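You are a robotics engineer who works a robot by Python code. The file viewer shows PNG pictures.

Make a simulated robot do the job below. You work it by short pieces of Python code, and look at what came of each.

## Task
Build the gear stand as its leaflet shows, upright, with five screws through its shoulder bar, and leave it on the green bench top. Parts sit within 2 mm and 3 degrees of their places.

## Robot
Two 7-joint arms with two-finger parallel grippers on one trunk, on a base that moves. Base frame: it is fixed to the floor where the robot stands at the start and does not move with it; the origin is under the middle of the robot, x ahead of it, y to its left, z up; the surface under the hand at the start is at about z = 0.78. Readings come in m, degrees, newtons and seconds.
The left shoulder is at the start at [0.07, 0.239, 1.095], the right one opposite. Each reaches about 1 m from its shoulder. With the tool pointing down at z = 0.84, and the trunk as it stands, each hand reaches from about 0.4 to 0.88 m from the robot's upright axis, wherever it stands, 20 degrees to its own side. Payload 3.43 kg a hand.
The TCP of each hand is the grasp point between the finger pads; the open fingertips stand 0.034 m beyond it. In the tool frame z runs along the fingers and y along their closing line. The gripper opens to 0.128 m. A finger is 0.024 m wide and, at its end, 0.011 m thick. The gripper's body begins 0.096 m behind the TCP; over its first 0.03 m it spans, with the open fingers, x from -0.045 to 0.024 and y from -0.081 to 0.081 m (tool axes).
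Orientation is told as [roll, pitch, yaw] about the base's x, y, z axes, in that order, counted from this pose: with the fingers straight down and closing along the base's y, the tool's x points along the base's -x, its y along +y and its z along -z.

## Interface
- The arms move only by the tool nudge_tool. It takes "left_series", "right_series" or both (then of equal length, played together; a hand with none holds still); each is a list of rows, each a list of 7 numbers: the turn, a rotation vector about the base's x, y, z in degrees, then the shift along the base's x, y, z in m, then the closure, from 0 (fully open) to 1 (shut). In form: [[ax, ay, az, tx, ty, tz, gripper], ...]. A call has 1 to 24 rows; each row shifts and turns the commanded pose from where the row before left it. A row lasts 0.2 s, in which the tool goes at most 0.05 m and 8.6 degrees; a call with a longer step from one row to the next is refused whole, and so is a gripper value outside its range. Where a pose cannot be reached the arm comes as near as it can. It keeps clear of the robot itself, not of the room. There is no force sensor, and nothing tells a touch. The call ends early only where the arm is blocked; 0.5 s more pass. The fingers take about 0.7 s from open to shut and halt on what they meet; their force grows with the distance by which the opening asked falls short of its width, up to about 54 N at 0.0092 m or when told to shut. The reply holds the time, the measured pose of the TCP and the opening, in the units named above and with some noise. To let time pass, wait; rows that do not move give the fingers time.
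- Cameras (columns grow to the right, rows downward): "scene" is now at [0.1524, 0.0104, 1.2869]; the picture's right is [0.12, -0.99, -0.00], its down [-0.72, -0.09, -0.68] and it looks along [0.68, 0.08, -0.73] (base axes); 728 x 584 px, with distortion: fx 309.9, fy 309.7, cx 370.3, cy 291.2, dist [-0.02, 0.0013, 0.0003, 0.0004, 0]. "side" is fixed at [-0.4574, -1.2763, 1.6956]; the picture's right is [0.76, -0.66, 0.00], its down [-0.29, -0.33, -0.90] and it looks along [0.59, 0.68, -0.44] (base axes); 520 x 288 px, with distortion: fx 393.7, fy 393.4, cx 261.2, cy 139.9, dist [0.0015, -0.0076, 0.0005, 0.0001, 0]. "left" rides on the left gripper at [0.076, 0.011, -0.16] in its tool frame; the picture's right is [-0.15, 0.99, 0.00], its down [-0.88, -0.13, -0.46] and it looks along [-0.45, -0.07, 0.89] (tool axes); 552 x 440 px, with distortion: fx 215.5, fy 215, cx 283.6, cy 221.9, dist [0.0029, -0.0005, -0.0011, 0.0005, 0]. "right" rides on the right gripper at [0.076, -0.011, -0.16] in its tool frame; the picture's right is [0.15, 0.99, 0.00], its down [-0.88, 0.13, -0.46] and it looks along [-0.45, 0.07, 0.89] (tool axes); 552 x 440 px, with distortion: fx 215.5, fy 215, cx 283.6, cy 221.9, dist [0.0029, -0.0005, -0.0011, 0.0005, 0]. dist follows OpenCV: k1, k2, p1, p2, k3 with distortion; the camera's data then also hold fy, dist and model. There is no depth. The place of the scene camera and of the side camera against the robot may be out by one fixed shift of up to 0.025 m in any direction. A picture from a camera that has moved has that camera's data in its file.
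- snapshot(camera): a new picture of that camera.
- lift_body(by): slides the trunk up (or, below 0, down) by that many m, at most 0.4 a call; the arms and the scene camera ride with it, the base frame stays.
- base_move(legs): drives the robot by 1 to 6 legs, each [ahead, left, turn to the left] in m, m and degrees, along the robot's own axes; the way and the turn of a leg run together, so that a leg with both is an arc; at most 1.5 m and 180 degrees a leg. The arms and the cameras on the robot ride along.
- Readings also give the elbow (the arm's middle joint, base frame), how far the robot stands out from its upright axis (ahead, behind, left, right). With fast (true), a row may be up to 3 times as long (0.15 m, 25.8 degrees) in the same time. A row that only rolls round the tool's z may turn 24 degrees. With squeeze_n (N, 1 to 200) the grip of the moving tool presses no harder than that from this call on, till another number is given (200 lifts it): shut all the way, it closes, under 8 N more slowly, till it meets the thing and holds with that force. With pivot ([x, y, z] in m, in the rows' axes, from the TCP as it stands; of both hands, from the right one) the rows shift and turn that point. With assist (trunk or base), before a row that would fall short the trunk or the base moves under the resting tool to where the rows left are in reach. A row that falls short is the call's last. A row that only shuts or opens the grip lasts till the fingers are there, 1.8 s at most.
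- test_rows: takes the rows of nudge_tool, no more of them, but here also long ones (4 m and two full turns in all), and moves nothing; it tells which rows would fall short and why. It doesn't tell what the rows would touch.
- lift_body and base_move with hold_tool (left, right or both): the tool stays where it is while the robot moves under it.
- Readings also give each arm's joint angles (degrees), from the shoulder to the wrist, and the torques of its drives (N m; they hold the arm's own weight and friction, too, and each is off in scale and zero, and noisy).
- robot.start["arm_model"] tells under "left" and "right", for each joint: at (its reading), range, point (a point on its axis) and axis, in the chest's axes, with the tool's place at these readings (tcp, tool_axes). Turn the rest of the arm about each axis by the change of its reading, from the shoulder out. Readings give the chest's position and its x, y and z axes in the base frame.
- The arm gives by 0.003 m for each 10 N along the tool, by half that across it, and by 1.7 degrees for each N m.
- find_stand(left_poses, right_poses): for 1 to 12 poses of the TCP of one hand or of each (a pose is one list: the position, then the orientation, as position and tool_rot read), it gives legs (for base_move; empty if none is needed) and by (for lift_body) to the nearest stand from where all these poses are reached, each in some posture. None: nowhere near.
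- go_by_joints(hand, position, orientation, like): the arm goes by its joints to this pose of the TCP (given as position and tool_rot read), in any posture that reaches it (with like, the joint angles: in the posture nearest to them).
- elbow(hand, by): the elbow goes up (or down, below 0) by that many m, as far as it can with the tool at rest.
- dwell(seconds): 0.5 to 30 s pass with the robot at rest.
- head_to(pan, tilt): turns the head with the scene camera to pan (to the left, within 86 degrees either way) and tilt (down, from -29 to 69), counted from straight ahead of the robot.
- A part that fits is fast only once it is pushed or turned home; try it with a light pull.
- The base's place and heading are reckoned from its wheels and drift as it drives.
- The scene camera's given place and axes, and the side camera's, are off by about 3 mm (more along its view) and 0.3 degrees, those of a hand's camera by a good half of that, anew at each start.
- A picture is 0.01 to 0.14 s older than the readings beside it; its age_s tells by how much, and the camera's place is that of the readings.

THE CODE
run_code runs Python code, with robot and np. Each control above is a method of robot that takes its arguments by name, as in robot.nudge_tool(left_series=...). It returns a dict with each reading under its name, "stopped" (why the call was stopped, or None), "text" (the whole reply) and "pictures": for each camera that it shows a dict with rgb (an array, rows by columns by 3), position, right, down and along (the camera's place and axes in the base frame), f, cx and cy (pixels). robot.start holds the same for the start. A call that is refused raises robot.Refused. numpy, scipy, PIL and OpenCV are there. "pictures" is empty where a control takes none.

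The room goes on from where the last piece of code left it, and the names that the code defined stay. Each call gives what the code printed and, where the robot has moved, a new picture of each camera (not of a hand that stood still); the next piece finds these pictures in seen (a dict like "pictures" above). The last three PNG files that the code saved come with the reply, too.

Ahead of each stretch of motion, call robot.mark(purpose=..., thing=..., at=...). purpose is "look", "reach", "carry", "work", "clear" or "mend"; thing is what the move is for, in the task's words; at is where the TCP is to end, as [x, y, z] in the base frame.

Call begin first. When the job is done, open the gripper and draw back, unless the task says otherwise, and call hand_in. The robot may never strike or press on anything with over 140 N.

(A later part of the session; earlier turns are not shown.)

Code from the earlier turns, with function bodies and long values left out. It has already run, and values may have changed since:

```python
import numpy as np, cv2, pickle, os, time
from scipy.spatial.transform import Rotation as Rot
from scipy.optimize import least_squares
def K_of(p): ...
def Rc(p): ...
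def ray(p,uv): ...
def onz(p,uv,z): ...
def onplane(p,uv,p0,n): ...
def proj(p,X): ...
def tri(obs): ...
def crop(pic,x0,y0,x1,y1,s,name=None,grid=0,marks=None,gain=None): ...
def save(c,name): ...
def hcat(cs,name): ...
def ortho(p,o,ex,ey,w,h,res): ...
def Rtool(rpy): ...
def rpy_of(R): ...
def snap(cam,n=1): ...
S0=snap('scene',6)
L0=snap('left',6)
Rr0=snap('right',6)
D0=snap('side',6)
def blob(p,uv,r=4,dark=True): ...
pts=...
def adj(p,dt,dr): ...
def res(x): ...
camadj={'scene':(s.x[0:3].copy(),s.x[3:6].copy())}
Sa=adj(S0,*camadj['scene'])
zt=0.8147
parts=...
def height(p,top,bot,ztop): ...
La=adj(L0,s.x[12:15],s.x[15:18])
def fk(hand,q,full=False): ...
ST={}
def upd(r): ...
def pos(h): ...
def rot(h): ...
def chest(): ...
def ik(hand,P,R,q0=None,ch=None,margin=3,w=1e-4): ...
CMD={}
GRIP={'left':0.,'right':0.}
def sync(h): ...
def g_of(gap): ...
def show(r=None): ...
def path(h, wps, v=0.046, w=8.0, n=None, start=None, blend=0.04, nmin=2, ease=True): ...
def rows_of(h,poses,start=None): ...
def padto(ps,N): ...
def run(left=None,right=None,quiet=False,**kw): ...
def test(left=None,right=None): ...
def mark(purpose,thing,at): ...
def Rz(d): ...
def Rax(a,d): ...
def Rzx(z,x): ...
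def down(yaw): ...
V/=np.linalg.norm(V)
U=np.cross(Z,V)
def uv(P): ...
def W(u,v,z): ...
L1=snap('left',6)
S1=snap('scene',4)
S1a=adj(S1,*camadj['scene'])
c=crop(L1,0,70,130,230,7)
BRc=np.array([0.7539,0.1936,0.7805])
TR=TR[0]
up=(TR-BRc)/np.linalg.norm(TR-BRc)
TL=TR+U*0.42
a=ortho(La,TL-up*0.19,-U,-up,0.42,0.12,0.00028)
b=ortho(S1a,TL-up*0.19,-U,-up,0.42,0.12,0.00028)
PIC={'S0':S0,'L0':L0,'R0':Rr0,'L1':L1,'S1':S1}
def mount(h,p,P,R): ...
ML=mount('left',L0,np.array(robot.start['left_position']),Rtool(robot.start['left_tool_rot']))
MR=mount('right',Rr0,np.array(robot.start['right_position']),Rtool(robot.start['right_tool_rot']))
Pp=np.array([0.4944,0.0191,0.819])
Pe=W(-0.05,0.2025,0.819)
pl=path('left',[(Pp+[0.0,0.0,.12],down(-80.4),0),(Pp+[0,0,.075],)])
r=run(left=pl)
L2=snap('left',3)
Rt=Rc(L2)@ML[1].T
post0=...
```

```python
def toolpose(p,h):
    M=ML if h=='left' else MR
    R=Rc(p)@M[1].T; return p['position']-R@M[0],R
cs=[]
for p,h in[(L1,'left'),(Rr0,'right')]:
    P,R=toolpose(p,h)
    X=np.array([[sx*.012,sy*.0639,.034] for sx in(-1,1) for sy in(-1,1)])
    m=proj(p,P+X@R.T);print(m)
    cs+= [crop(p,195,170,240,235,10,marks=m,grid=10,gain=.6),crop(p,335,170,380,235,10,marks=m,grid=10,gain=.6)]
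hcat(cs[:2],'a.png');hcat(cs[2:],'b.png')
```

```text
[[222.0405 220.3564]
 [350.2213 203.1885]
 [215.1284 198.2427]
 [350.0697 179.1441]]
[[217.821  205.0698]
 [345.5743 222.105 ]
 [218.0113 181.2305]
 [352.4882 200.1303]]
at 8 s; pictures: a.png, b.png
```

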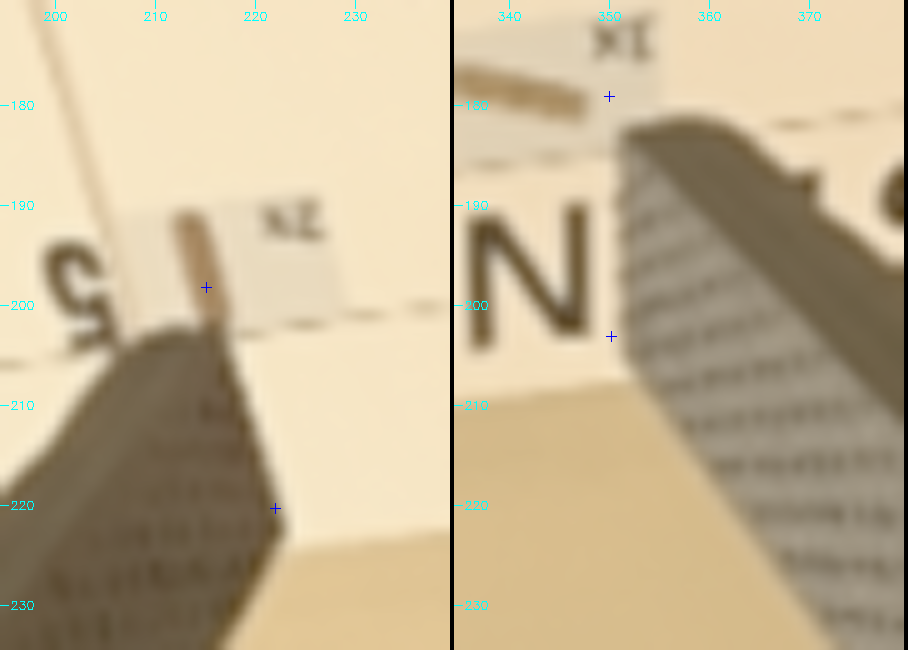

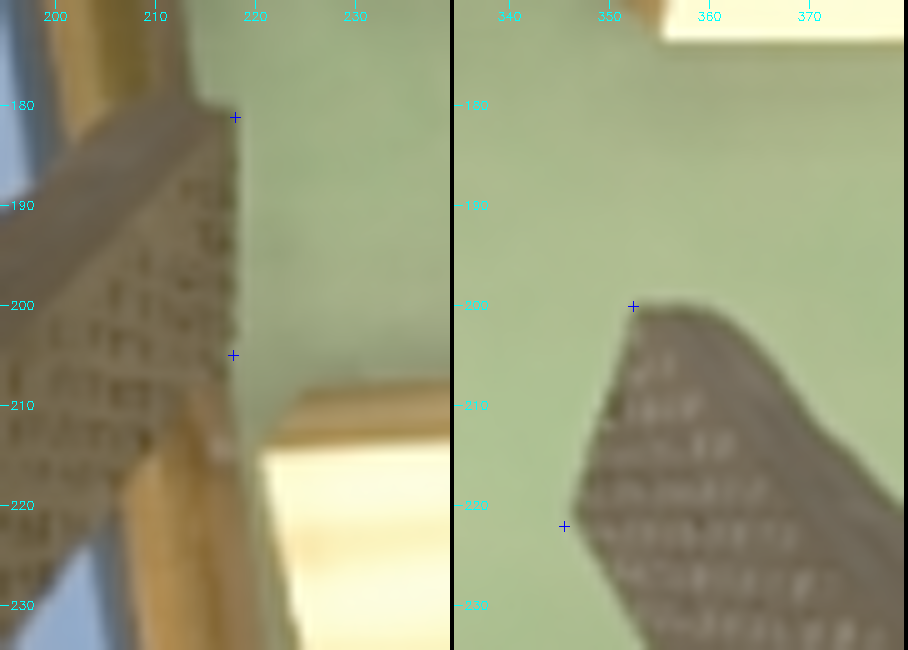

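```python
lib3=r'''
CAL={c:np.zeros(6) for c in('scene','left','right','side')}
SHIFT={'scene':np.zeros(3),'side':np.zeros(3)}
def cal(p,C=None,Sh=None):
    C=CAL if C is None else C;Sh=SHIFT if Sh is None else Sh
    c=p['cam'];x=C[c];q=dict(p);R=Rc(p)
    q['position']=p['position']+R@x[:3]
    if c=='scene': q['position']=q['position']+Rz(p.get('heading',0))@Sh[c]
    if c=='side': q['position']=q['position']+Sh[c]
    R=R@Rot.from_rotvec(x[3:]).as_matrix()
    q['right'],q['down'],q['along']=R.T
    q['raw']=p
    return q
def snap(cam,n=2,key=None):
    ps=[robot.snapshot(camera=cam)['pictures'][cam] for i in range(n)]
    p=dict(ps[-1]); p['rgb']=np.mean([q['rgb'].astype(np.float32) for q in ps],0)
    p['cam']=cam;p['heading']=ST['robot x, y, heading'][2]
    if np.abs(ps[0]['position']-ps[-1]['position']).max()>2e-4: print('camera moved',ps[0]['position'],ps[-1]['position'])
    if key: PIC[key]=p
    return cal(p)
def toolpose(p):
    p=p.get('raw',p);M=ML if p['cam']=='left' else MR
    R=Rc(p)@M[1].T; return p['position']-R@M[0],R
def intool(p):
    P,R=toolpose(p);q=dict(p)
    q['position']=R.T@(p['position']-P)
    for k in('right','down','along'): q[k]=R.T@p[k]
    return q
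def bundle(OBS,TOBS,extra=None,apply=True,verbose=True):
    names=list(OBS);cams=['scene','left','right','side']
    keys=sorted({k for n in names for k in OBS[n]})
    def unpack(x):
        C={c:x[6*i:6*i+6] for i,c in enumerate(cams)};Sh={'scene':x[24:27],'side':x[27:30]}
        return C,Sh,x[30:30+3*len(keys)].reshape(-1,3),x[30+3*len(keys):].reshape(-1,3)
    def res(x,rep=False):
        C,Sh,D,X=unpack(x);r=[]
        for c in cams:
            k=1 if c in('scene','side') else .6
            r+=[C[c][:3]/(k*np.array([.003,.003,.005])),C[c][3:]/(k*np.radians(.3))]
        r+=[Sh['scene']/.012,Sh['side']/.012,D.ravel()/.0003]
        cs={}
        for k,d in zip(keys,D):
            cs[k]=cal(PIC[k],C,Sh);cs[k]['position']=cs[k]['position']+d
        XX=dict(zip(names,X))
        for k in keys:
            ns=[n for n in names if k in OBS[n]]
            e=proj(cs[k],np.array([XX[n] for n in ns]))-np.array([OBS[n][k] for n in ns]);r.append(e.ravel()/.25)
            if rep: print(k,dict(zip(ns,e.round(1).tolist())))
        for k,Xt,u in TOBS:
            e=proj(intool(cal(PIC[k],C,Sh)),Xt)-u;r.append(e.ravel()/.5)
            if rep: print('tool',k,e.round(1).tolist())
        if extra: r.append(np.array(extra(XX)))
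        return np.concatenate(r)
    x0=np.r_[np.concatenate([CAL[c] for c in cams]),SHIFT['scene'],SHIFT['side'],np.zeros(3*len(keys)),np.concatenate([tri([(cal(PIC[k]),u) for k,u in OBS[n].items()])[0] for n in names])]
    s=least_squares(res,x0,x_scale=1e-3,loss='soft_l1',f_scale=2,max_nfev=25)
    C,Sh,D,X=unpack(s.x)
    if verbose: res(s.x,True)
    print('cost',s.cost,{c:np.r_[C[c][:3]*1e3,np.degrees(C[c][3:])].round(2).tolist() for c in cams},Sh)
    if apply:
        for c in cams: CAL[c]=C[c].copy()
        for c in Sh: SHIFT[c]=Sh[c].copy()
    return dict(zip(names,X))
'''
open('lib3.py','w').write(lib3);exec(lib3)
PIC['D0']=D0
for k,p in PIC.items(): p['cam']={'S':'scene','L':'left','R':'right','D':'side'}[k[0]];p['heading']=0
OBS={k:{c+'0':np.array(u,float) for c,u in v.items()} for k,v in pts.items()}
OBS['hC']={'S0':blob(S0,(333.2,325.2),3),'R0':blob(Rr0,(549,145.2),2)};OBS['hNL']={'S0':blob(S0,(318.8,337),3)}
for n,u in {'hFL':(289,49.5),'hFR':(295,112.5),'hC':(266,87),'hNL':(233.5,60),'hNR':(246,120.5)}.items(): OBS[n]['L2']=blob(L2,u,4)
OBS['leafTR']={'S0':np.array((323,113.5)),'L1':np.array((152,234.))}
OBS['post_NR']['D0']=np.array((269.2,175.5));OBS['post_FR']['D0']=np.array((281.3,167.8))
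OBS['cap1']['D0']=blob(D0,(340,172.8),3);OBS['cap2']['D0']=blob(D0,(329.3,169.5),3)
FT=np.array([[sx*.0113,sy*.0639,.034] for sx in(-1,1) for sy in(-1,1)])
TOBS=[('L1',FT,np.array([(222.7,222.5),(351.7,205.3),(216.5,202),(351.3,182.3)])),('R0',FT,np.array([(217.8,203.7),(346.3,220.7),(218,180.7),(352.5,199.8)]))]
del OBS['leafTR']
X=bundle(OBS,TOBS)
for k,v in X.items(): print(k,v)
crop(S0,305,100,345,130,12,'a.png',grid=5);
```

```text
D0 {'post_NR': [-0.3, 0.3], 'post_FR': [0.5, -0.1], 'cap1': [-0.2, 0.0], 'cap2': [0.1, -0.2]}
L0 {'post_NR': [-0.0, 0.1], 'post_FR': [-0.0, -0.3], 'hFR': [-0.0, -0.0], 'hFL': [-0.2, 0.1], 'cap1': [0.0, 0.0], 'cap2': [0.0, -0.0], 'base1': [0.0, -0.0], 'base2': [0.0, -0.0], 'foot1a': [-0.0, -0.0], 'foot1FR': [0.0, -0.0], 'capNL': [0.0, -0.1], 'capFL': [-0.0, 0.1]}
L2 {'hFR': [0.2, 0.0], 'hFL': [-0.1, -0.1], 'hNR': [-0.1, 0.0], 'hC': [0.0, -0.0], 'hNL': [-0.0, -0.0]}
R0 {'post_NR': [0.2, 0.1], 'post_FR': [-0.2, 0.0], 'hFR': [0.1, -0.2], 'hNR': [-0.1, 0.0], 'cap1': [-0.1, -0.1], 'cap2': [-0.1, -0.1], 'capNL': [0.0, 0.2], 'capFL': [0.1, 0.1], 'hC': [-0.0, -0.1]}
S0 {'post_NR': [0.2, 0.1], 'post_FR': [-0.3, -0.1], 'hFR': [0.0, 0.2], 'hFL': [-0.0, 0.0], 'hNR': [-0.1, -0.1], 'cap1': [-0.0, -0.1], 'cap2': [-0.1, -0.1], 'base1': [0.0, -0.0], 'base2': [0.0, -0.1], 'foot1a': [-0.1, -0.0], 'foot1FR': [0.1, 0.0], 'capNL': [0.1, 0.1], 'capFL': [0.0, 0.2], 'hC': [0.0, -0.1], 'hNL': [0.1, 0.0]}
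tool L1 [[0.6, 0.1], [-0.3, 0.1], [0.3, -0.0], [-0.1, 0.6]]
tool R0 [[0.0, -0.5], [-0.1, 0.2], [0.0, -0.0], [0.3, 0.3]]
cost 20.059863982376818 {'scene': [0.08, 0.8, 0.0, -0.32, -0.06, 0.22], 'left': [-0.53, -1.67, -0.43, 0.31, -0.19, 0.05], 'right': [0.37, 0.52, 0.76, -0.09, -0.14, -0.21], 'side': [-0.29, 0.84, 0.0, -0.16, -0.01, -0.19]} {'scene': array([-0.0098, -0.0024, -0.0093]), 'side': array([-0.0077, -0.0013, -0.0138])}
post_NR [ 0.4887 -0.2272  0.8159]
post_FR [ 0.5768 -0.2132  0.8155]
hFR [0.5038 0.0981 0.8143]
hFL [0.4956 0.1471 0.815 ]
hNR [0.4547 0.0896 0.8144]
cap1 [ 0.7366 -0.4056  0.8139]
cap2 [ 0.7259 -0.3564  0.8142]
base1 [ 0.8433 -0.297   0.8138]
base2 [ 0.8355 -0.2371  0.8142]
foot1a [0.5729 0.4079 0.8134]
foot1FR [0.6906 0.3729 0.8138]
capNL [ 0.6712 -0.3126  0.8136]
capFL [ 0.7574 -0.2934  0.8142]
hC [0.4754 0.1185 0.8143]
hNL [0.4464 0.1388 0.8138]
at 8 s; pictures: a.png
```

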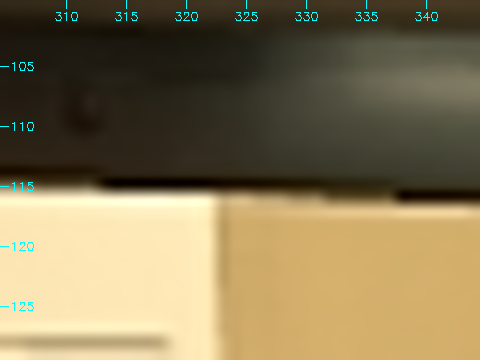

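```python
Pp=np.array([0.4924,0.0184,0.819])
pl=path('left',[(Pp,down(-80.4),g_of(0.115))],v=0.03)
pl+= [(pl[-1][0],pl[-1][1],1.0)]
r=run(left=pl)
L3=snap('left',2,'L3')
```

```text
left [0.4911 0.0194 0.8195] [0.0, 0.0, -80.2] gap 0.089 err mm [-1.3  1.   0.5] deg [0.  0.  0.2] q [86.2, 20.5, -90.7, 115.1, 85.8, -89.6, 14.5]
right [ 0.5691 -0.3533  1.0678] [0.1, 0.1, 0.1] gap 0.1278 err mm [ 1.1 -2.3 -0.1] deg [ 0.1  0.  -0. ] q [100.7, 52.6, -70.9, 99.2, -78.2, 115.8, -129.6]
t 9.8 chest [0.0039, -0.0013, 1.09] base [-0.0002, 0.0019, -0.1]
at 10 s; pictures: scene, left, side
```

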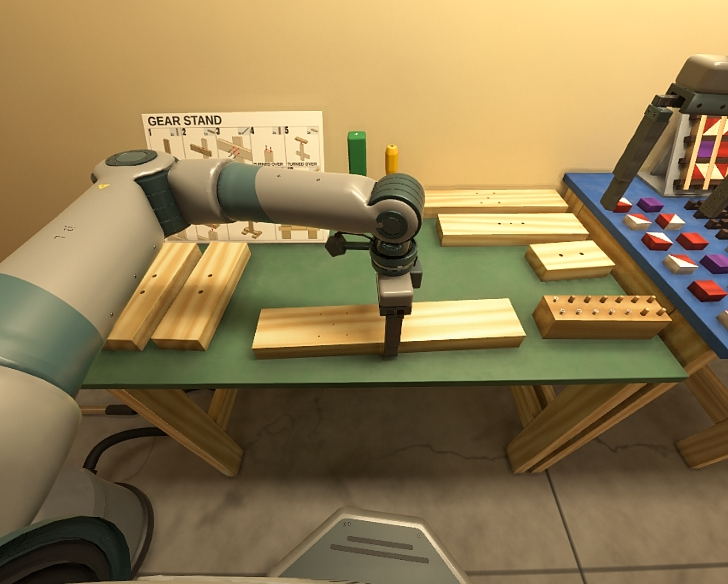

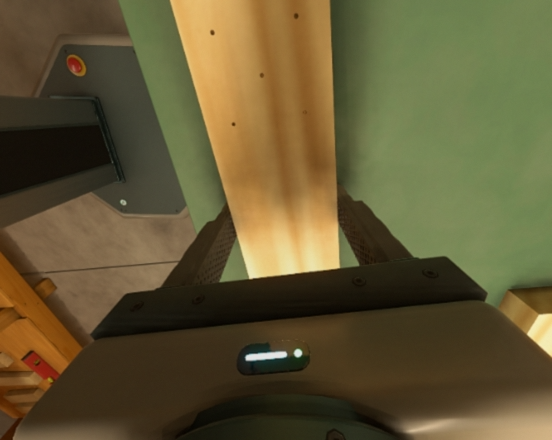

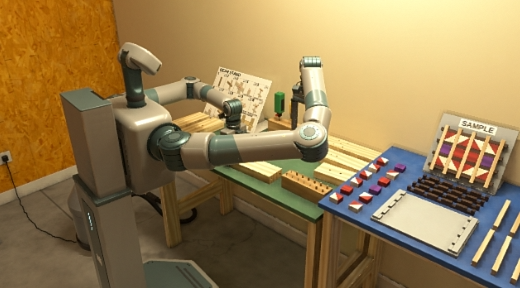

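```python
YB=np.degrees(np.arctan2(V[1],V[0]))
Pe=W(-0.05,0.192,0.819)
mark('carry','post',Pe)
pl=path('left',[(Pp+[0,0,.03],),(W(-0.04,0.13,0.852),down(-140)),(Pe+[0,0,.028],down(YB-180)),(Pe,)],v=0.03,w=7,blend=0.015)
print(len(pl))
r=run(left=pl)
L4=snap('left',2,'L4')
```

```text
18
left [0.5883 0.0048 0.8191] [-0.2, 0.0, -172.3] gap 0.089 err mm [-0.2  1.2  0.1] deg [0.2 0.  0.4] q [86.5, 16.7, -90.2, 96.1, 86.3, -89.1, -92.8]
right [ 0.5692 -0.353   1.068 ] [0.1, 0.1, 0.1] gap 0.1278 err mm [ 1.2 -2.   0.1] deg [ 0.1  0.  -0. ] q [101.4, 52.9, -72.1, 99.4, -77.9, 115.1, -129.7]
t 13.9 chest [0.0046, -0.001, 1.0915] base [-0.0002, 0.0019, -0.1]
at 14 s; pictures: scene, left, side
```

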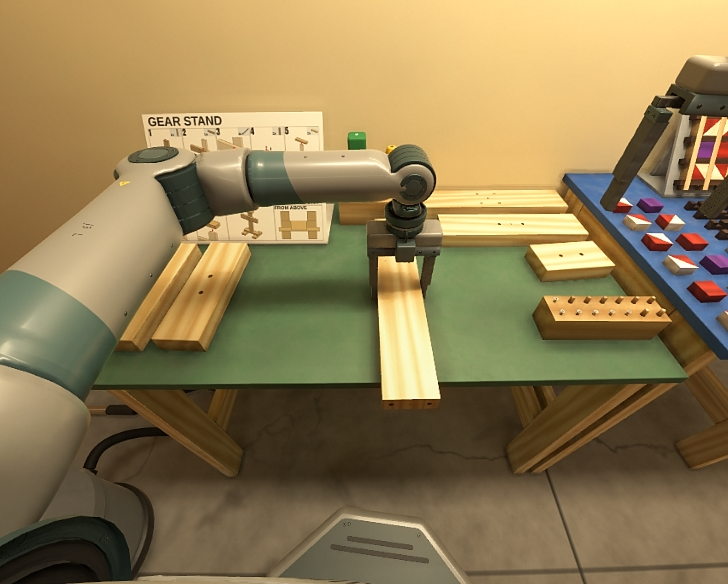

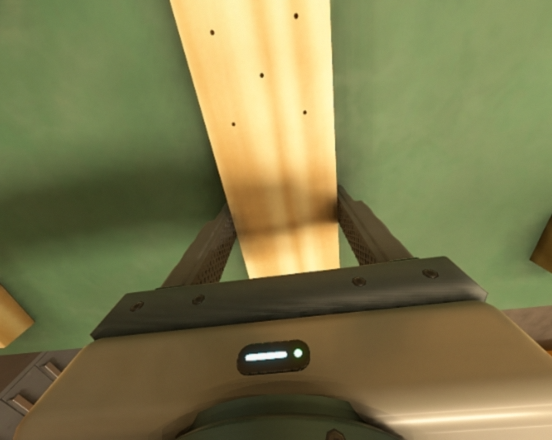

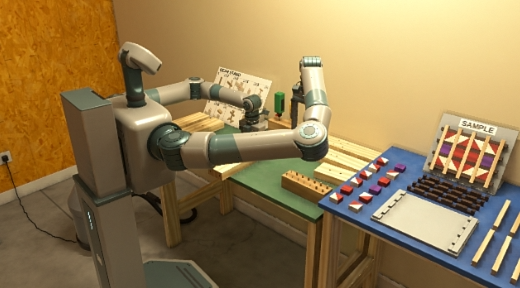

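```python
S2=snap('scene',4,'S2')
S1c=cal(PIC['S1']);S0c=cal(PIC['S0'])
crop(S1c,0,300,140,400,8,'a.png',grid=10)
a=crop(S1c,310,170,430,230,6,grid=10);b=crop(S1c,520,160,620,230,6,grid=10);hcat([a,b],'b.png')
crop(S2,360,370,460,425,12,'c.png',grid=10,gain=.6)
print(uv(onz(S1c,[(333,200.5)],0.779)))
```

```text
[[0.1193 0.5865 0.779 ]]
at 14 s; pictures: a.png, b.png, c.png
```

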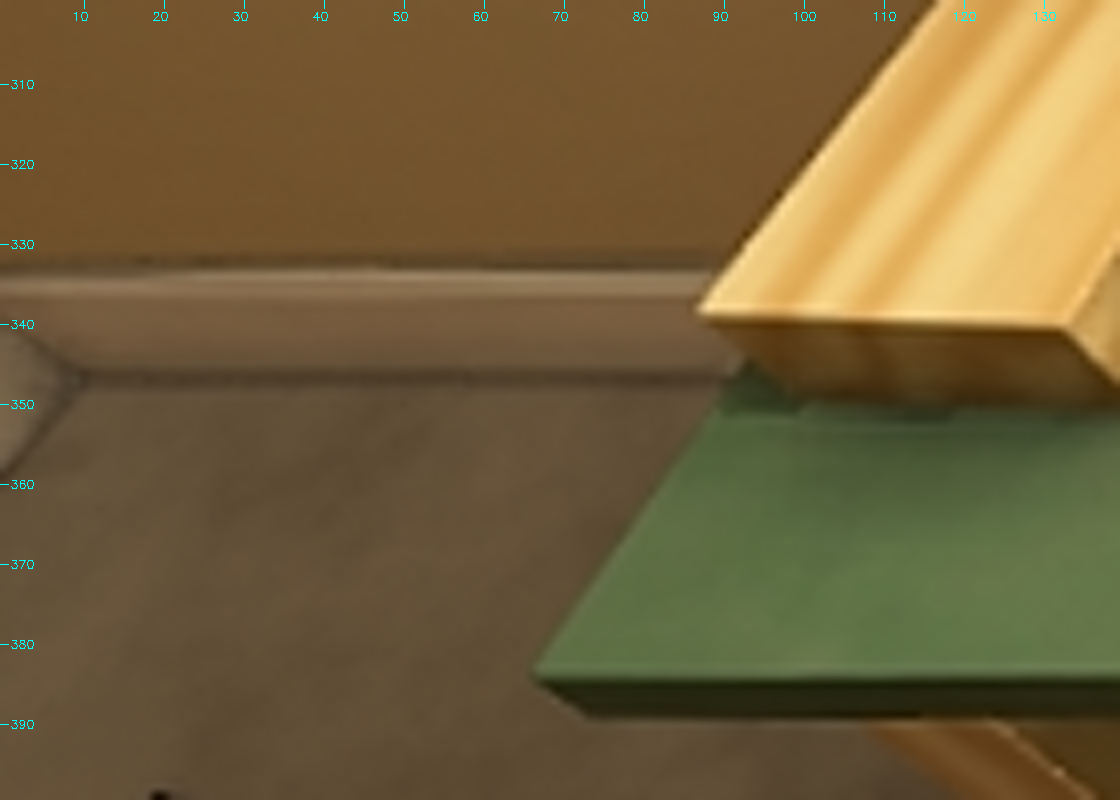

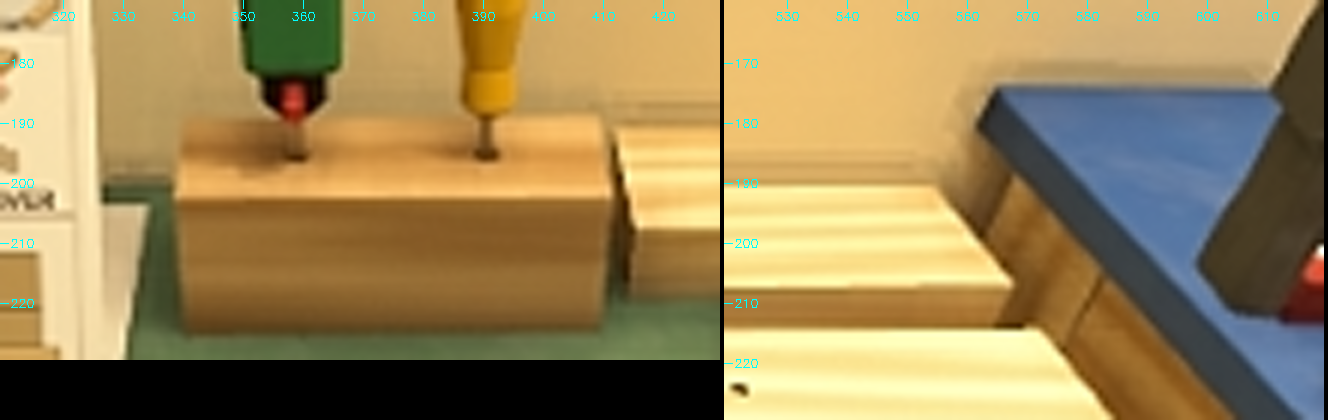

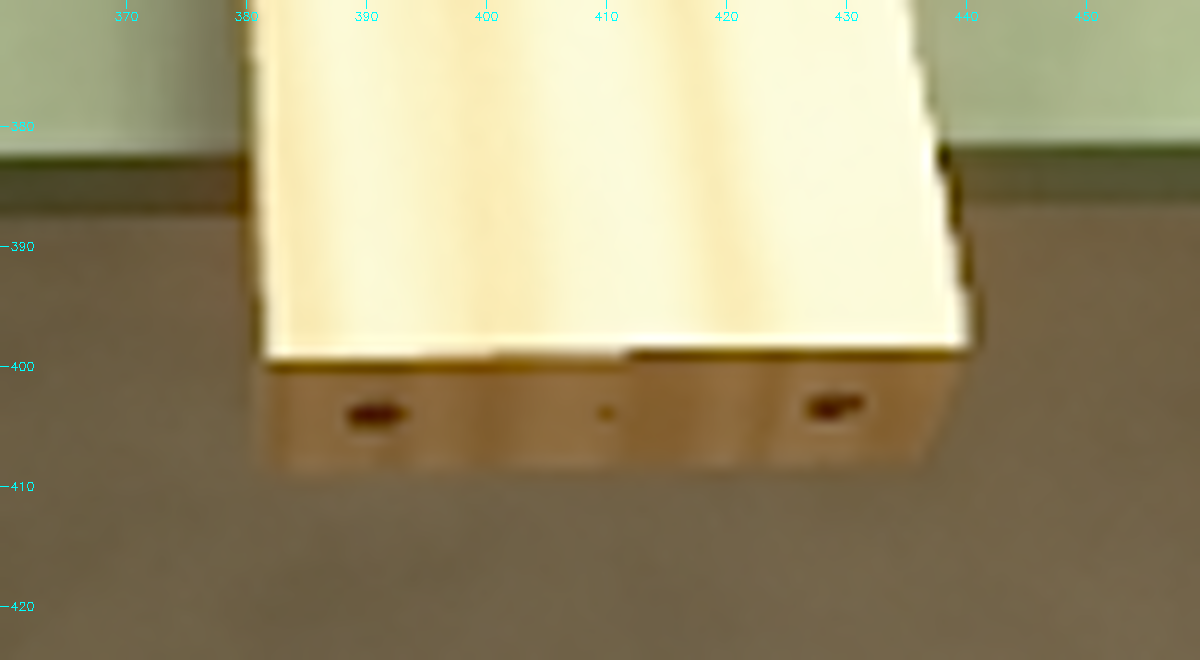

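```python
print('floor line',uv(onz(S1c,[(15,346.7),(50,346.7),(85,346.9)],0.0)))
for v in (0.60,0.62,0.64): print(v,uv(onplane(S1c,[(50,333.2)],W(0,v,0),V)),uv(onplane(S1c,[(565.3,174.2),(600,174.5)],W(0,v,0),V)))
for k in ['shoulder','base','cap','footA','footB']: print(k,uv(onz(S0c,parts[k],0.8143))[:,:2].round(4).tolist())
print('bench',uv(onz(S0c,[(66,384.3),(686.5,377),(380,382.3)],0.779)))
print('edge bottom',uv(onplane(S1c,[(100,389)],W(0,-0.002,0),V)))
print('blue',tri([(S0c,(565.3,174.2)),(cal(PIC['D0']),(392,145.5))]))
print(uv(tri([(S0c,(565.3,174.2)),(cal(PIC['D0']),(392,145.5))])[0]))
crop(PIC['D0'],300,110,420,200,10,'a.png',grid=10);
```

```text
floor line [[1.7723 0.5813 0.    ]
 [1.5913 0.5807 0.    ]
 [1.4116 0.5788 0.    ]]
0.6 [[1.5373 0.6    0.0867]] [[-0.5601  0.6     0.8527]
 [-0.6634  0.6     0.8521]]
0.62 [[1.5732 0.62   0.0588]] [[-0.5735  0.62    0.8428]
 [-0.6792  0.62    0.8421]]
0.64 [[1.609  0.64   0.0308]] [[-0.587   0.64    0.8329]
 [-0.6951  0.64    0.8321]]
shoulder [[-0.1152, 0.5744], [-0.5357, 0.5766], [-0.5347, 0.4893], [-0.1141, 0.4901]]
base [[-0.1696, 0.4521], [-0.5307, 0.4523], [-0.5294, 0.3645], [-0.1684, 0.3619]]
cap [[-0.3662, 0.3229], [-0.5252, 0.336], [-0.5328, 0.2504], [-0.3735, 0.2337]]
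footA [[0.3927, 0.3442], [0.3034, 0.3401], [0.3169, 0.0622], [0.4043, 0.0661]]
footB [[0.5138, 0.343], [0.4254, 0.3391], [0.4381, 0.0627], [0.5255, 0.0669]]
bench [[ 0.5444 -0.0034  0.779 ]
 [-0.5467 -0.0016  0.779 ]
 [-0.0059 -0.0026  0.779 ]]
edge bottom [[ 0.4993 -0.002   0.7556]]
blue (array([ 1.0523, -0.4485,  0.8569]), [array([ 0.08, -0.45]), array([-0.09,  0.25])])
[-0.5571  0.595   0.8569]
at 14 s; pictures: a.png
```

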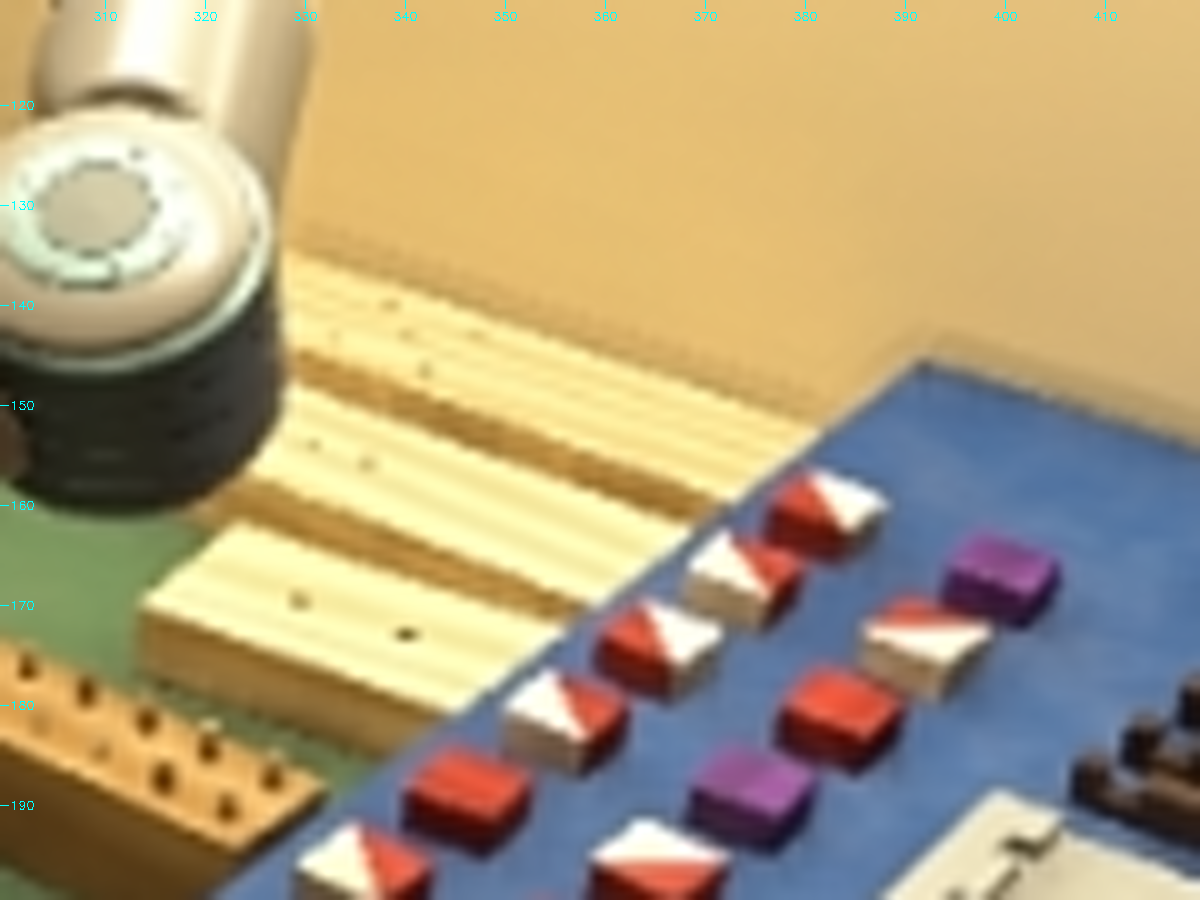

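```python
def toolview(p,P,R,xoff,name=None,res=0.0004):
    o=P+R@np.array([xoff,0.12,-0.28]);im=ortho(p,o,-R[:,1],R[:,2],0.24,0.34,res)
    im=np.ascontiguousarray(np.clip(255*(np.clip(im,0,255)/255)**.6,0,255).astype(np.uint8))
    for y in np.arange(-.1,.101,.02):
        X=int((0.12-y)/res);cv2.line(im,(X,im.shape[0]-15),(X,im.shape[0]),(255,0,0),1);cv2.putText(im,'%d'%round(y*1e3),(X-10,im.shape[0]-18),0,.35,(255,0,0),1)
    for z in np.arange(-.26,.041,.02):
        Y=int((z+.28)/res);cv2.line(im,(0,Y),(15,Y),(255,0,0),1);cv2.putText(im,'%d'%round(z*1e3),(17,Y+4),0,.35,(255,0,0),1)
    return im
P,R=toolpose(PIC['L0']);a=toolview(S0c,P,R,0.012)
P,R=toolpose(PIC['L4']);b=toolview(S2,P,R,-0.012)
hcat([a,b],'a.png')
```

```text
at 14 s; pictures: a.png
```

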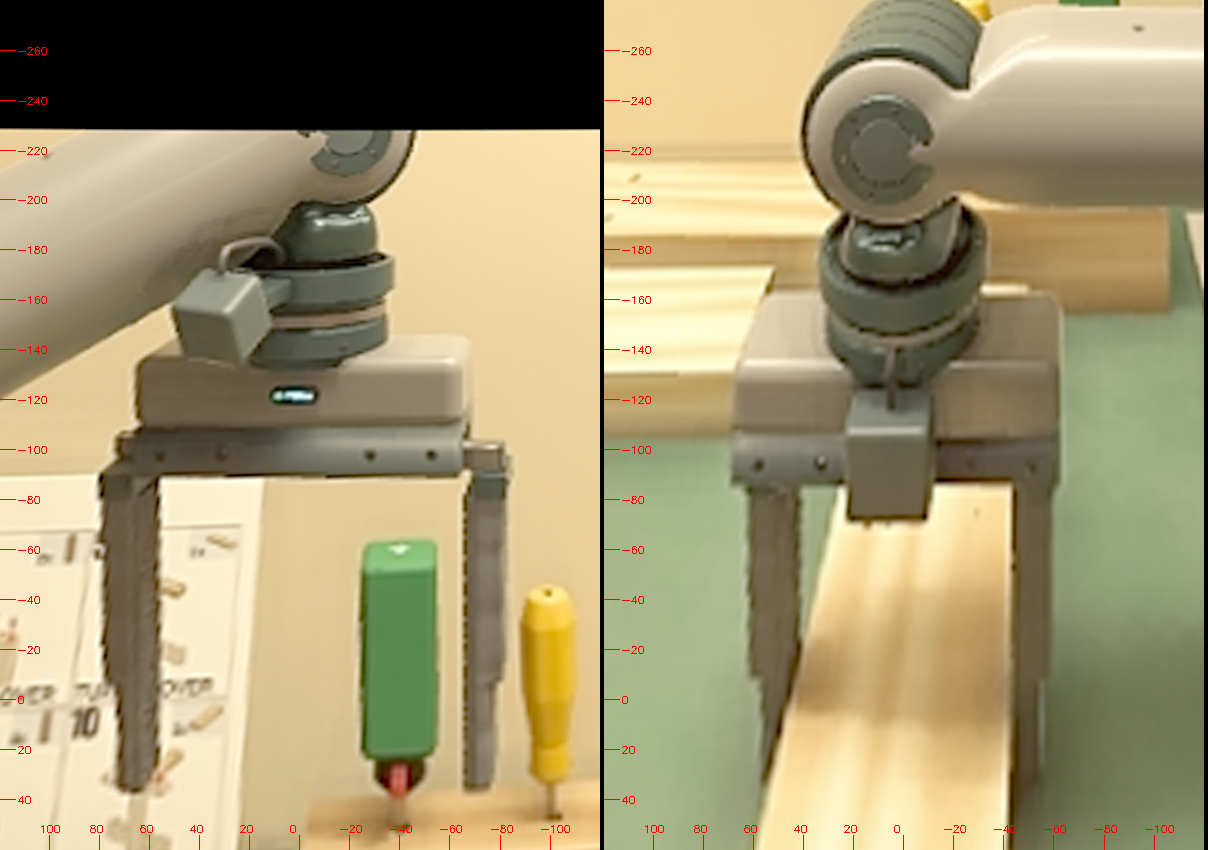

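```python
def chest_at(u,v,z,hd=None):
    hd=YB if hd is None else hd
    return (W(u,v,0)+Rz(hd)@np.array([0.004,0,0])+[0,0,z],Rz(hd))
def ikm(h,P,R,ch,seeds):
    best=None
    for q0 in seeds:
        q,e=ik(h,P,R,q0,ch)
        if best is None or e<best[1]-1e-4: best=(q,e)
    return best
qL=[90,25,-80,95,85,-95,50];qR=[95,30,-80,95,-85,95,-100]
for st_ in [(-0.10,-0.25,1.095),(-0.10,-0.25,1.16),(-0.13,-0.25,1.16)]:
    ch=chest_at(*st_);print(st_)
    for nm,h,P,R in [('sh+90','right',W(-.325,.533,.822),down(YB+90)),('sh-90','right',W(-.325,.533,.822),down(YB-90)),
       ('pl+90','right',W(-.05,.293,.857),down(YB+90)),('pl-90','right',W(-.05,.293,.857),down(YB-90)),
       ('scr','right',W(-.333,.097,.875),down(YB)),('scr hi','right',W(-.333,.097,.96),down(YB)),('scr5','right',W(-.453,.097,.875),down(YB)),('ins','right',W(-.05,.293,.96),down(YB)),
       ('drv','left',W(.038,.5,.95),down(YB)),('drvup','left',W(.038,.5,1.05),down(YB)),('drive','left',W(-.05,.293,1.06),down(YB))]:
        q,e=ik(h,P,R,qL if h=='left' else qR,ch);print('  ',nm,q.round(0),round(e,4))
```

```text
(-0.1, -0.25, 1.095)
   sh+90 [ 113.   22. -144.  100. -109.   39. -169.] 0.1755
   sh-90 [ 85.  22. -87.  53. -94.  89. -59.] 0.0
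   pl+90 [  97.   10. -100.  106.  -90.   80. -169.] 0.0454
   pl-90 [ 87.  10. -86.  98. -93.  93.  -3.] 0.0
   scr [ 128.   44. -135.  141.  -79.   60.  -98.] 0.0394
   scr hi [ 147.   42. -139.  141.  -62.   61. -107.] 0.0266
   scr5 [ 131.   74. -134.  141.  -84.   79. -118.] 0.0216
   ins [ 97.  10. -83.  96. -82.  97. -93.] 0.0
   drv [ 94.  18. -83.  61.  89. -99.  43.] 0.0
   drvup [ 101.   15.  -78.   53.   90. -108.   40.] 0.0
   drive [ 102.   21.  -75.   99.  105. -107.   83.] 0.0
(-0.1, -0.25, 1.16)
   sh+90 [ 107.   21. -144.   96. -113.   37. -169.] 0.1649
   sh-90 [ 81.  21. -88.  50. -96.  84. -61.] 0.0
   pl+90 [ 101.    6. -115.  105.  -90.   65. -169.] 0.0403
   pl-90 [  79.   10.  -87.   97. -100.   93.   -4.] 0.0
   scr [ 115.   45. -134.  141.  -94.   61.  -91.] 0.0363
   scr hi [ 135.   41. -140.  141.  -74.   57. -101.] 0.0381
   scr5 [ 118.   73. -134.  141.  -96.   73. -115.] 0.0187
   ins [ 91.  10. -86.  98. -88.  94. -92.] 0.0
   drv [ 88.  19. -82.  63.  85. -96.  44.] 0.0
   drvup [  96.   17.  -80.   59.   89. -103.   42.] 0.0
   drive [  96.   22.  -77.  104.  100. -103.   84.] 0.0
(-0.13, -0.25, 1.16)
   sh+90 [ 107.   18. -144.   95. -110.   37. -169.] 0.1604
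   sh-90 [ 81.  18. -88.  50. -96.  84. -58.] 0.0
   pl+90 [  99.    4. -112.  101.  -90.   67. -169.] 0.04
   pl-90 [  79.    6.  -86.   94. -101.   93.   -3.] 0.0
   scr [ 111.   40. -129.  141.  -94.   62.  -85.] 0.0346
   scr hi [ 132.   37. -135.  141.  -74.   56.  -95.] 0.0364
   scr5 [ 117.   66. -135.  141.  -95.   69. -109.] 0.0266
   ins [ 93.   7. -89.  94. -87.  92. -92.] 0.0
   drv [ 88.  22. -82.  64.  85. -96.  42.] 0.0
   drvup [  96.   20.  -80.   60.   89. -103.   41.] 0.0
   drive [  98.   26.  -80.  106.  101. -101.   82.] 0.0
at 14 s; pictures: none, as the robot has not moved
```

```python
lib4=r'''
def basepose(): x,y,h=ST['robot x, y, heading'];return np.array([x,y,0.]),h
def before(P,R,B,hd):
    # pose that a hand must have now, to be at P,R once the base stands at B,hd
    b,h=basepose();T=Rz(h-hd);return b+T@(np.array(P)-B),T@R
def drive(B,hd,**kw):
    b,h=basepose();d=Rz(-h)@(B-b);t=hd-h;a=np.radians(t)/2
    d=Rz(-t/2)@d*(a/np.sin(a) if abs(a)>1e-4 else 1)
    r=upd(robot.base_move(legs=[[float(d[0]),float(d[1]),float(t)]],**kw))
    sync('left');sync('right');show(r);print('base uv',uv(basepose()[0]));return r
def lift(by,**kw):
    r=upd(robot.lift_body(by=float(by),**kw));sync('left');sync('right');show(r);return r
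def hold(ps,g=None,n=1): e=ps[-1];return ps+[(e[0],e[1],e[2] if g is None else g)]*n
def here(h,g=None,n=1): return [(CMD[h][0],CMD[h][1],GRIP[h] if g is None else g)]*n
def both(wl,wr,**kw):
    N=max(len(path('left',wl,**kw)),len(path('right',wr,**kw)))
    return dict(left=path('left',wl,n=N,**kw),right=path('right',wr,n=N,**kw))
'''
open('lib4.py','w').write(lib4);exec(lib4)
B1=W(-0.06,-0.285,0)
PL,RL=before(W(0.17,0.36,1.07),down(YB-10),B1,YB)
Rsh=Rax(U,-3.5)@down(YB-90);print(Rsh[:,2]@V)
PR,RR=before(W(-0.325,0.49,0.92),Rsh,B1,YB)
print(uv(PL),uv(PR))
mark('clear','post',PL)
a=here('left',g_of(0.115))
pl=path('left',[(CMD['left'][0]+[0,0,.08],None,g_of(0.115)),(PL,RL,g_of(0.08))],start=a[-1])
pr=path('right',[(PR,RR,g_of(0.1))],n=len(pl))
print(len(pl));test(left=a+pl,right=here('right')+pr)
```

```text
0.06104853953485686
[0.1681 0.277  1.07  ] [-0.3394  0.3425  0.92  ]
25
every row is in reach
at 14 s; pictures: scene, side
```

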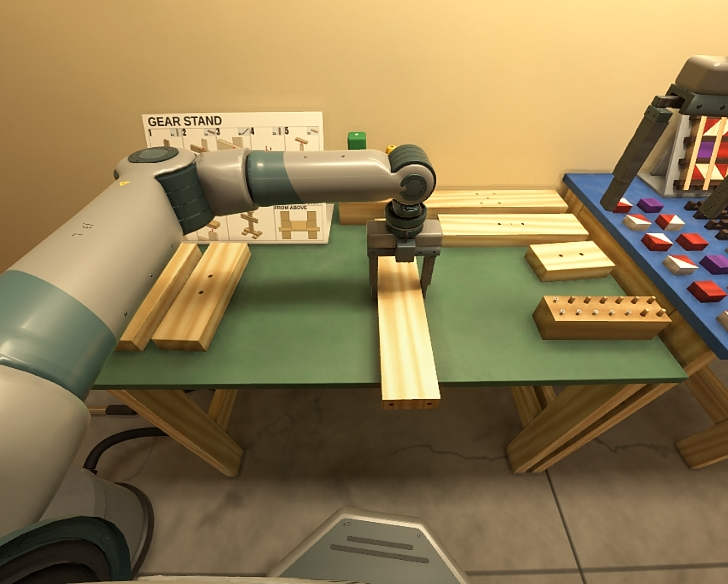

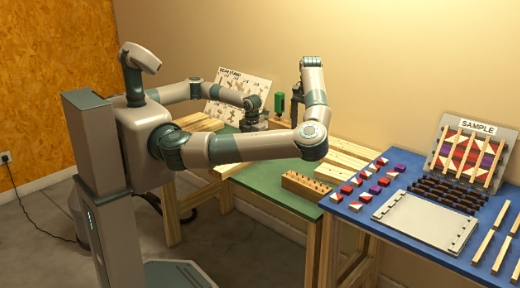

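```python
r=run(left=here('left',g_of(0.115)),quiet=True)
mark('reach','shoulder bar',W(-0.325,0.533,0.822))
pl=path('left',[(CMD['left'][0]+[0,0,.08],None,g_of(0.115)),(PL,RL,g_of(0.08))],w=8.4)
pr=path('right',[(PR,RR,g_of(0.1))],n=len(pl))
r=run(left=pl,right=pr)
R1=snap('right',2,'R1');S3=snap('scene',2,'S3')
r=drive(B1,YB)
R2=snap('right',3,'R2');S4=snap('scene',3,'S4');L5=snap('left',3,'L5')
```

```text
left [0.6448 0.2313 1.0708] [0.1, 0.1, -10.4] gap 0.0797 err mm [-0.4  0.5  0.8] deg [ 0.1  0.1 -0.3] q [111.2, 36.0, -89.8, 85.4, 106.1, -103.7, 41.0]
right [ 0.7743 -0.2642  0.9218] [3.5, -0.2, -90.1] gap 0.1008 err mm [-0.   0.3  1.8] deg [-0.2  0.   0. ] q [97.5, 29.4, -93.3, 62.8, -86.6, 90.2, -56.5]
t 20.8 chest [0.0054, -0.0001, 1.0887] base [-0.0002, 0.0019, -0.1]
left [0.7249 0.2451 1.0711] [0.0, -0.1, -3.0] gap 0.0797 err mm [0. 0. 0.] deg [0. 0. 0.] q [111.2, 36.2, -89.8, 85.6, 106.1, -103.6, 41.1]
right [ 0.9183 -0.2303  0.9227] [3.6, -0.1, -82.9] gap 0.1008 err mm [0. 0. 0.] deg [0. 0. 0.] q [97.5, 29.5, -93.2, 62.9, -86.6, 90.3, -56.5]
t 22.8 chest [0.1221, -0.0668, 1.0893] base [0.1172, -0.0648, 7.2]
base uv [-0.0584 -0.2841  0.    ]
at 23 s; pictures: scene, right, left, side
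```

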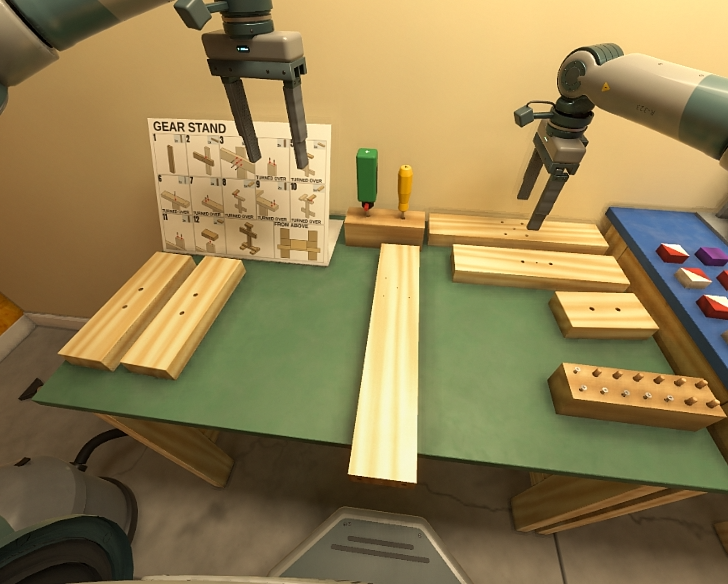

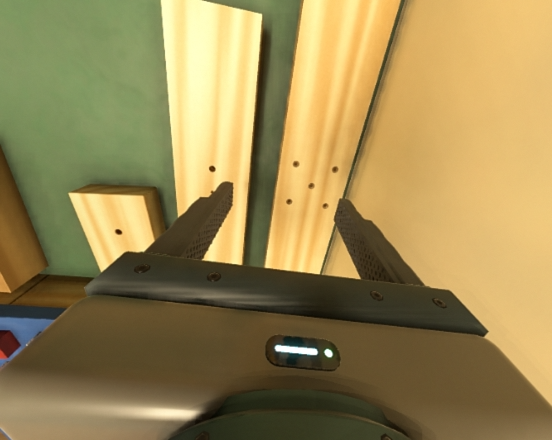

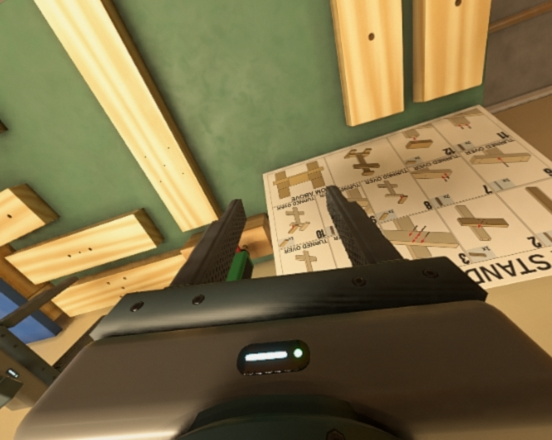

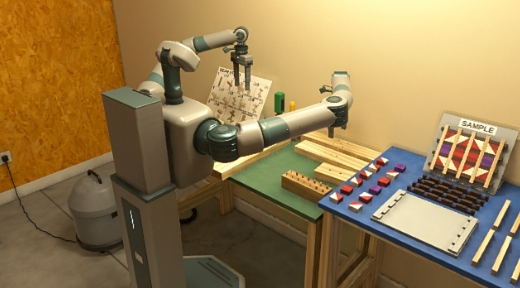

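```python
crop(R2,240,100,400,280,6,'a.png',grid=10)
L4c=cal(PIC['L4'])
ph=np.array([blob(L4c,u,4) for u in [(212,32),(296,16),(262,75),(233,124),(305,112)]]);PH=onz(L4c,ph,0.8143);print(uv(PH))
known={'cap1':X['cap1'],'cap2':X['cap2'],'base1':X['base1'],'base2':X['base2'],'foot1a':X['foot1a']}
for i in range(5): known['p%d'%i]=PH[i]
KP=np.array(list(known.values()))
a=crop(S4,360,200,640,330,5,marks=proj(S4,KP),grid=20);save(a,'b.png')
a=crop(L5,0,0,480,290,3,marks=proj(L5,KP),grid=20);save(a,'c.png')
print(proj(R2,KP))
```

```text
[[-0.0217  0.3174  0.8143]
 [-0.0714  0.3177  0.8143]
 [-0.0468  0.2927  0.8143]
 [-0.022   0.2677  0.8143]
 [-0.0717  0.268   0.8143]]
[[  128.444    259.4342]
 [  118.0297   229.7691]
 [  211.9102   210.3964]
 [  211.4525   165.2368]
 [-2095.6704 -9589.2394]
 [   38.7419  -415.2691]
 [   63.5701  -250.317 ]
 [    3.7382  -342.5196]
 [  -62.3467  -442.3908]
 [  -25.9516  -276.535 ]]
at 23 s; pictures: a.png, b.png, c.png
```

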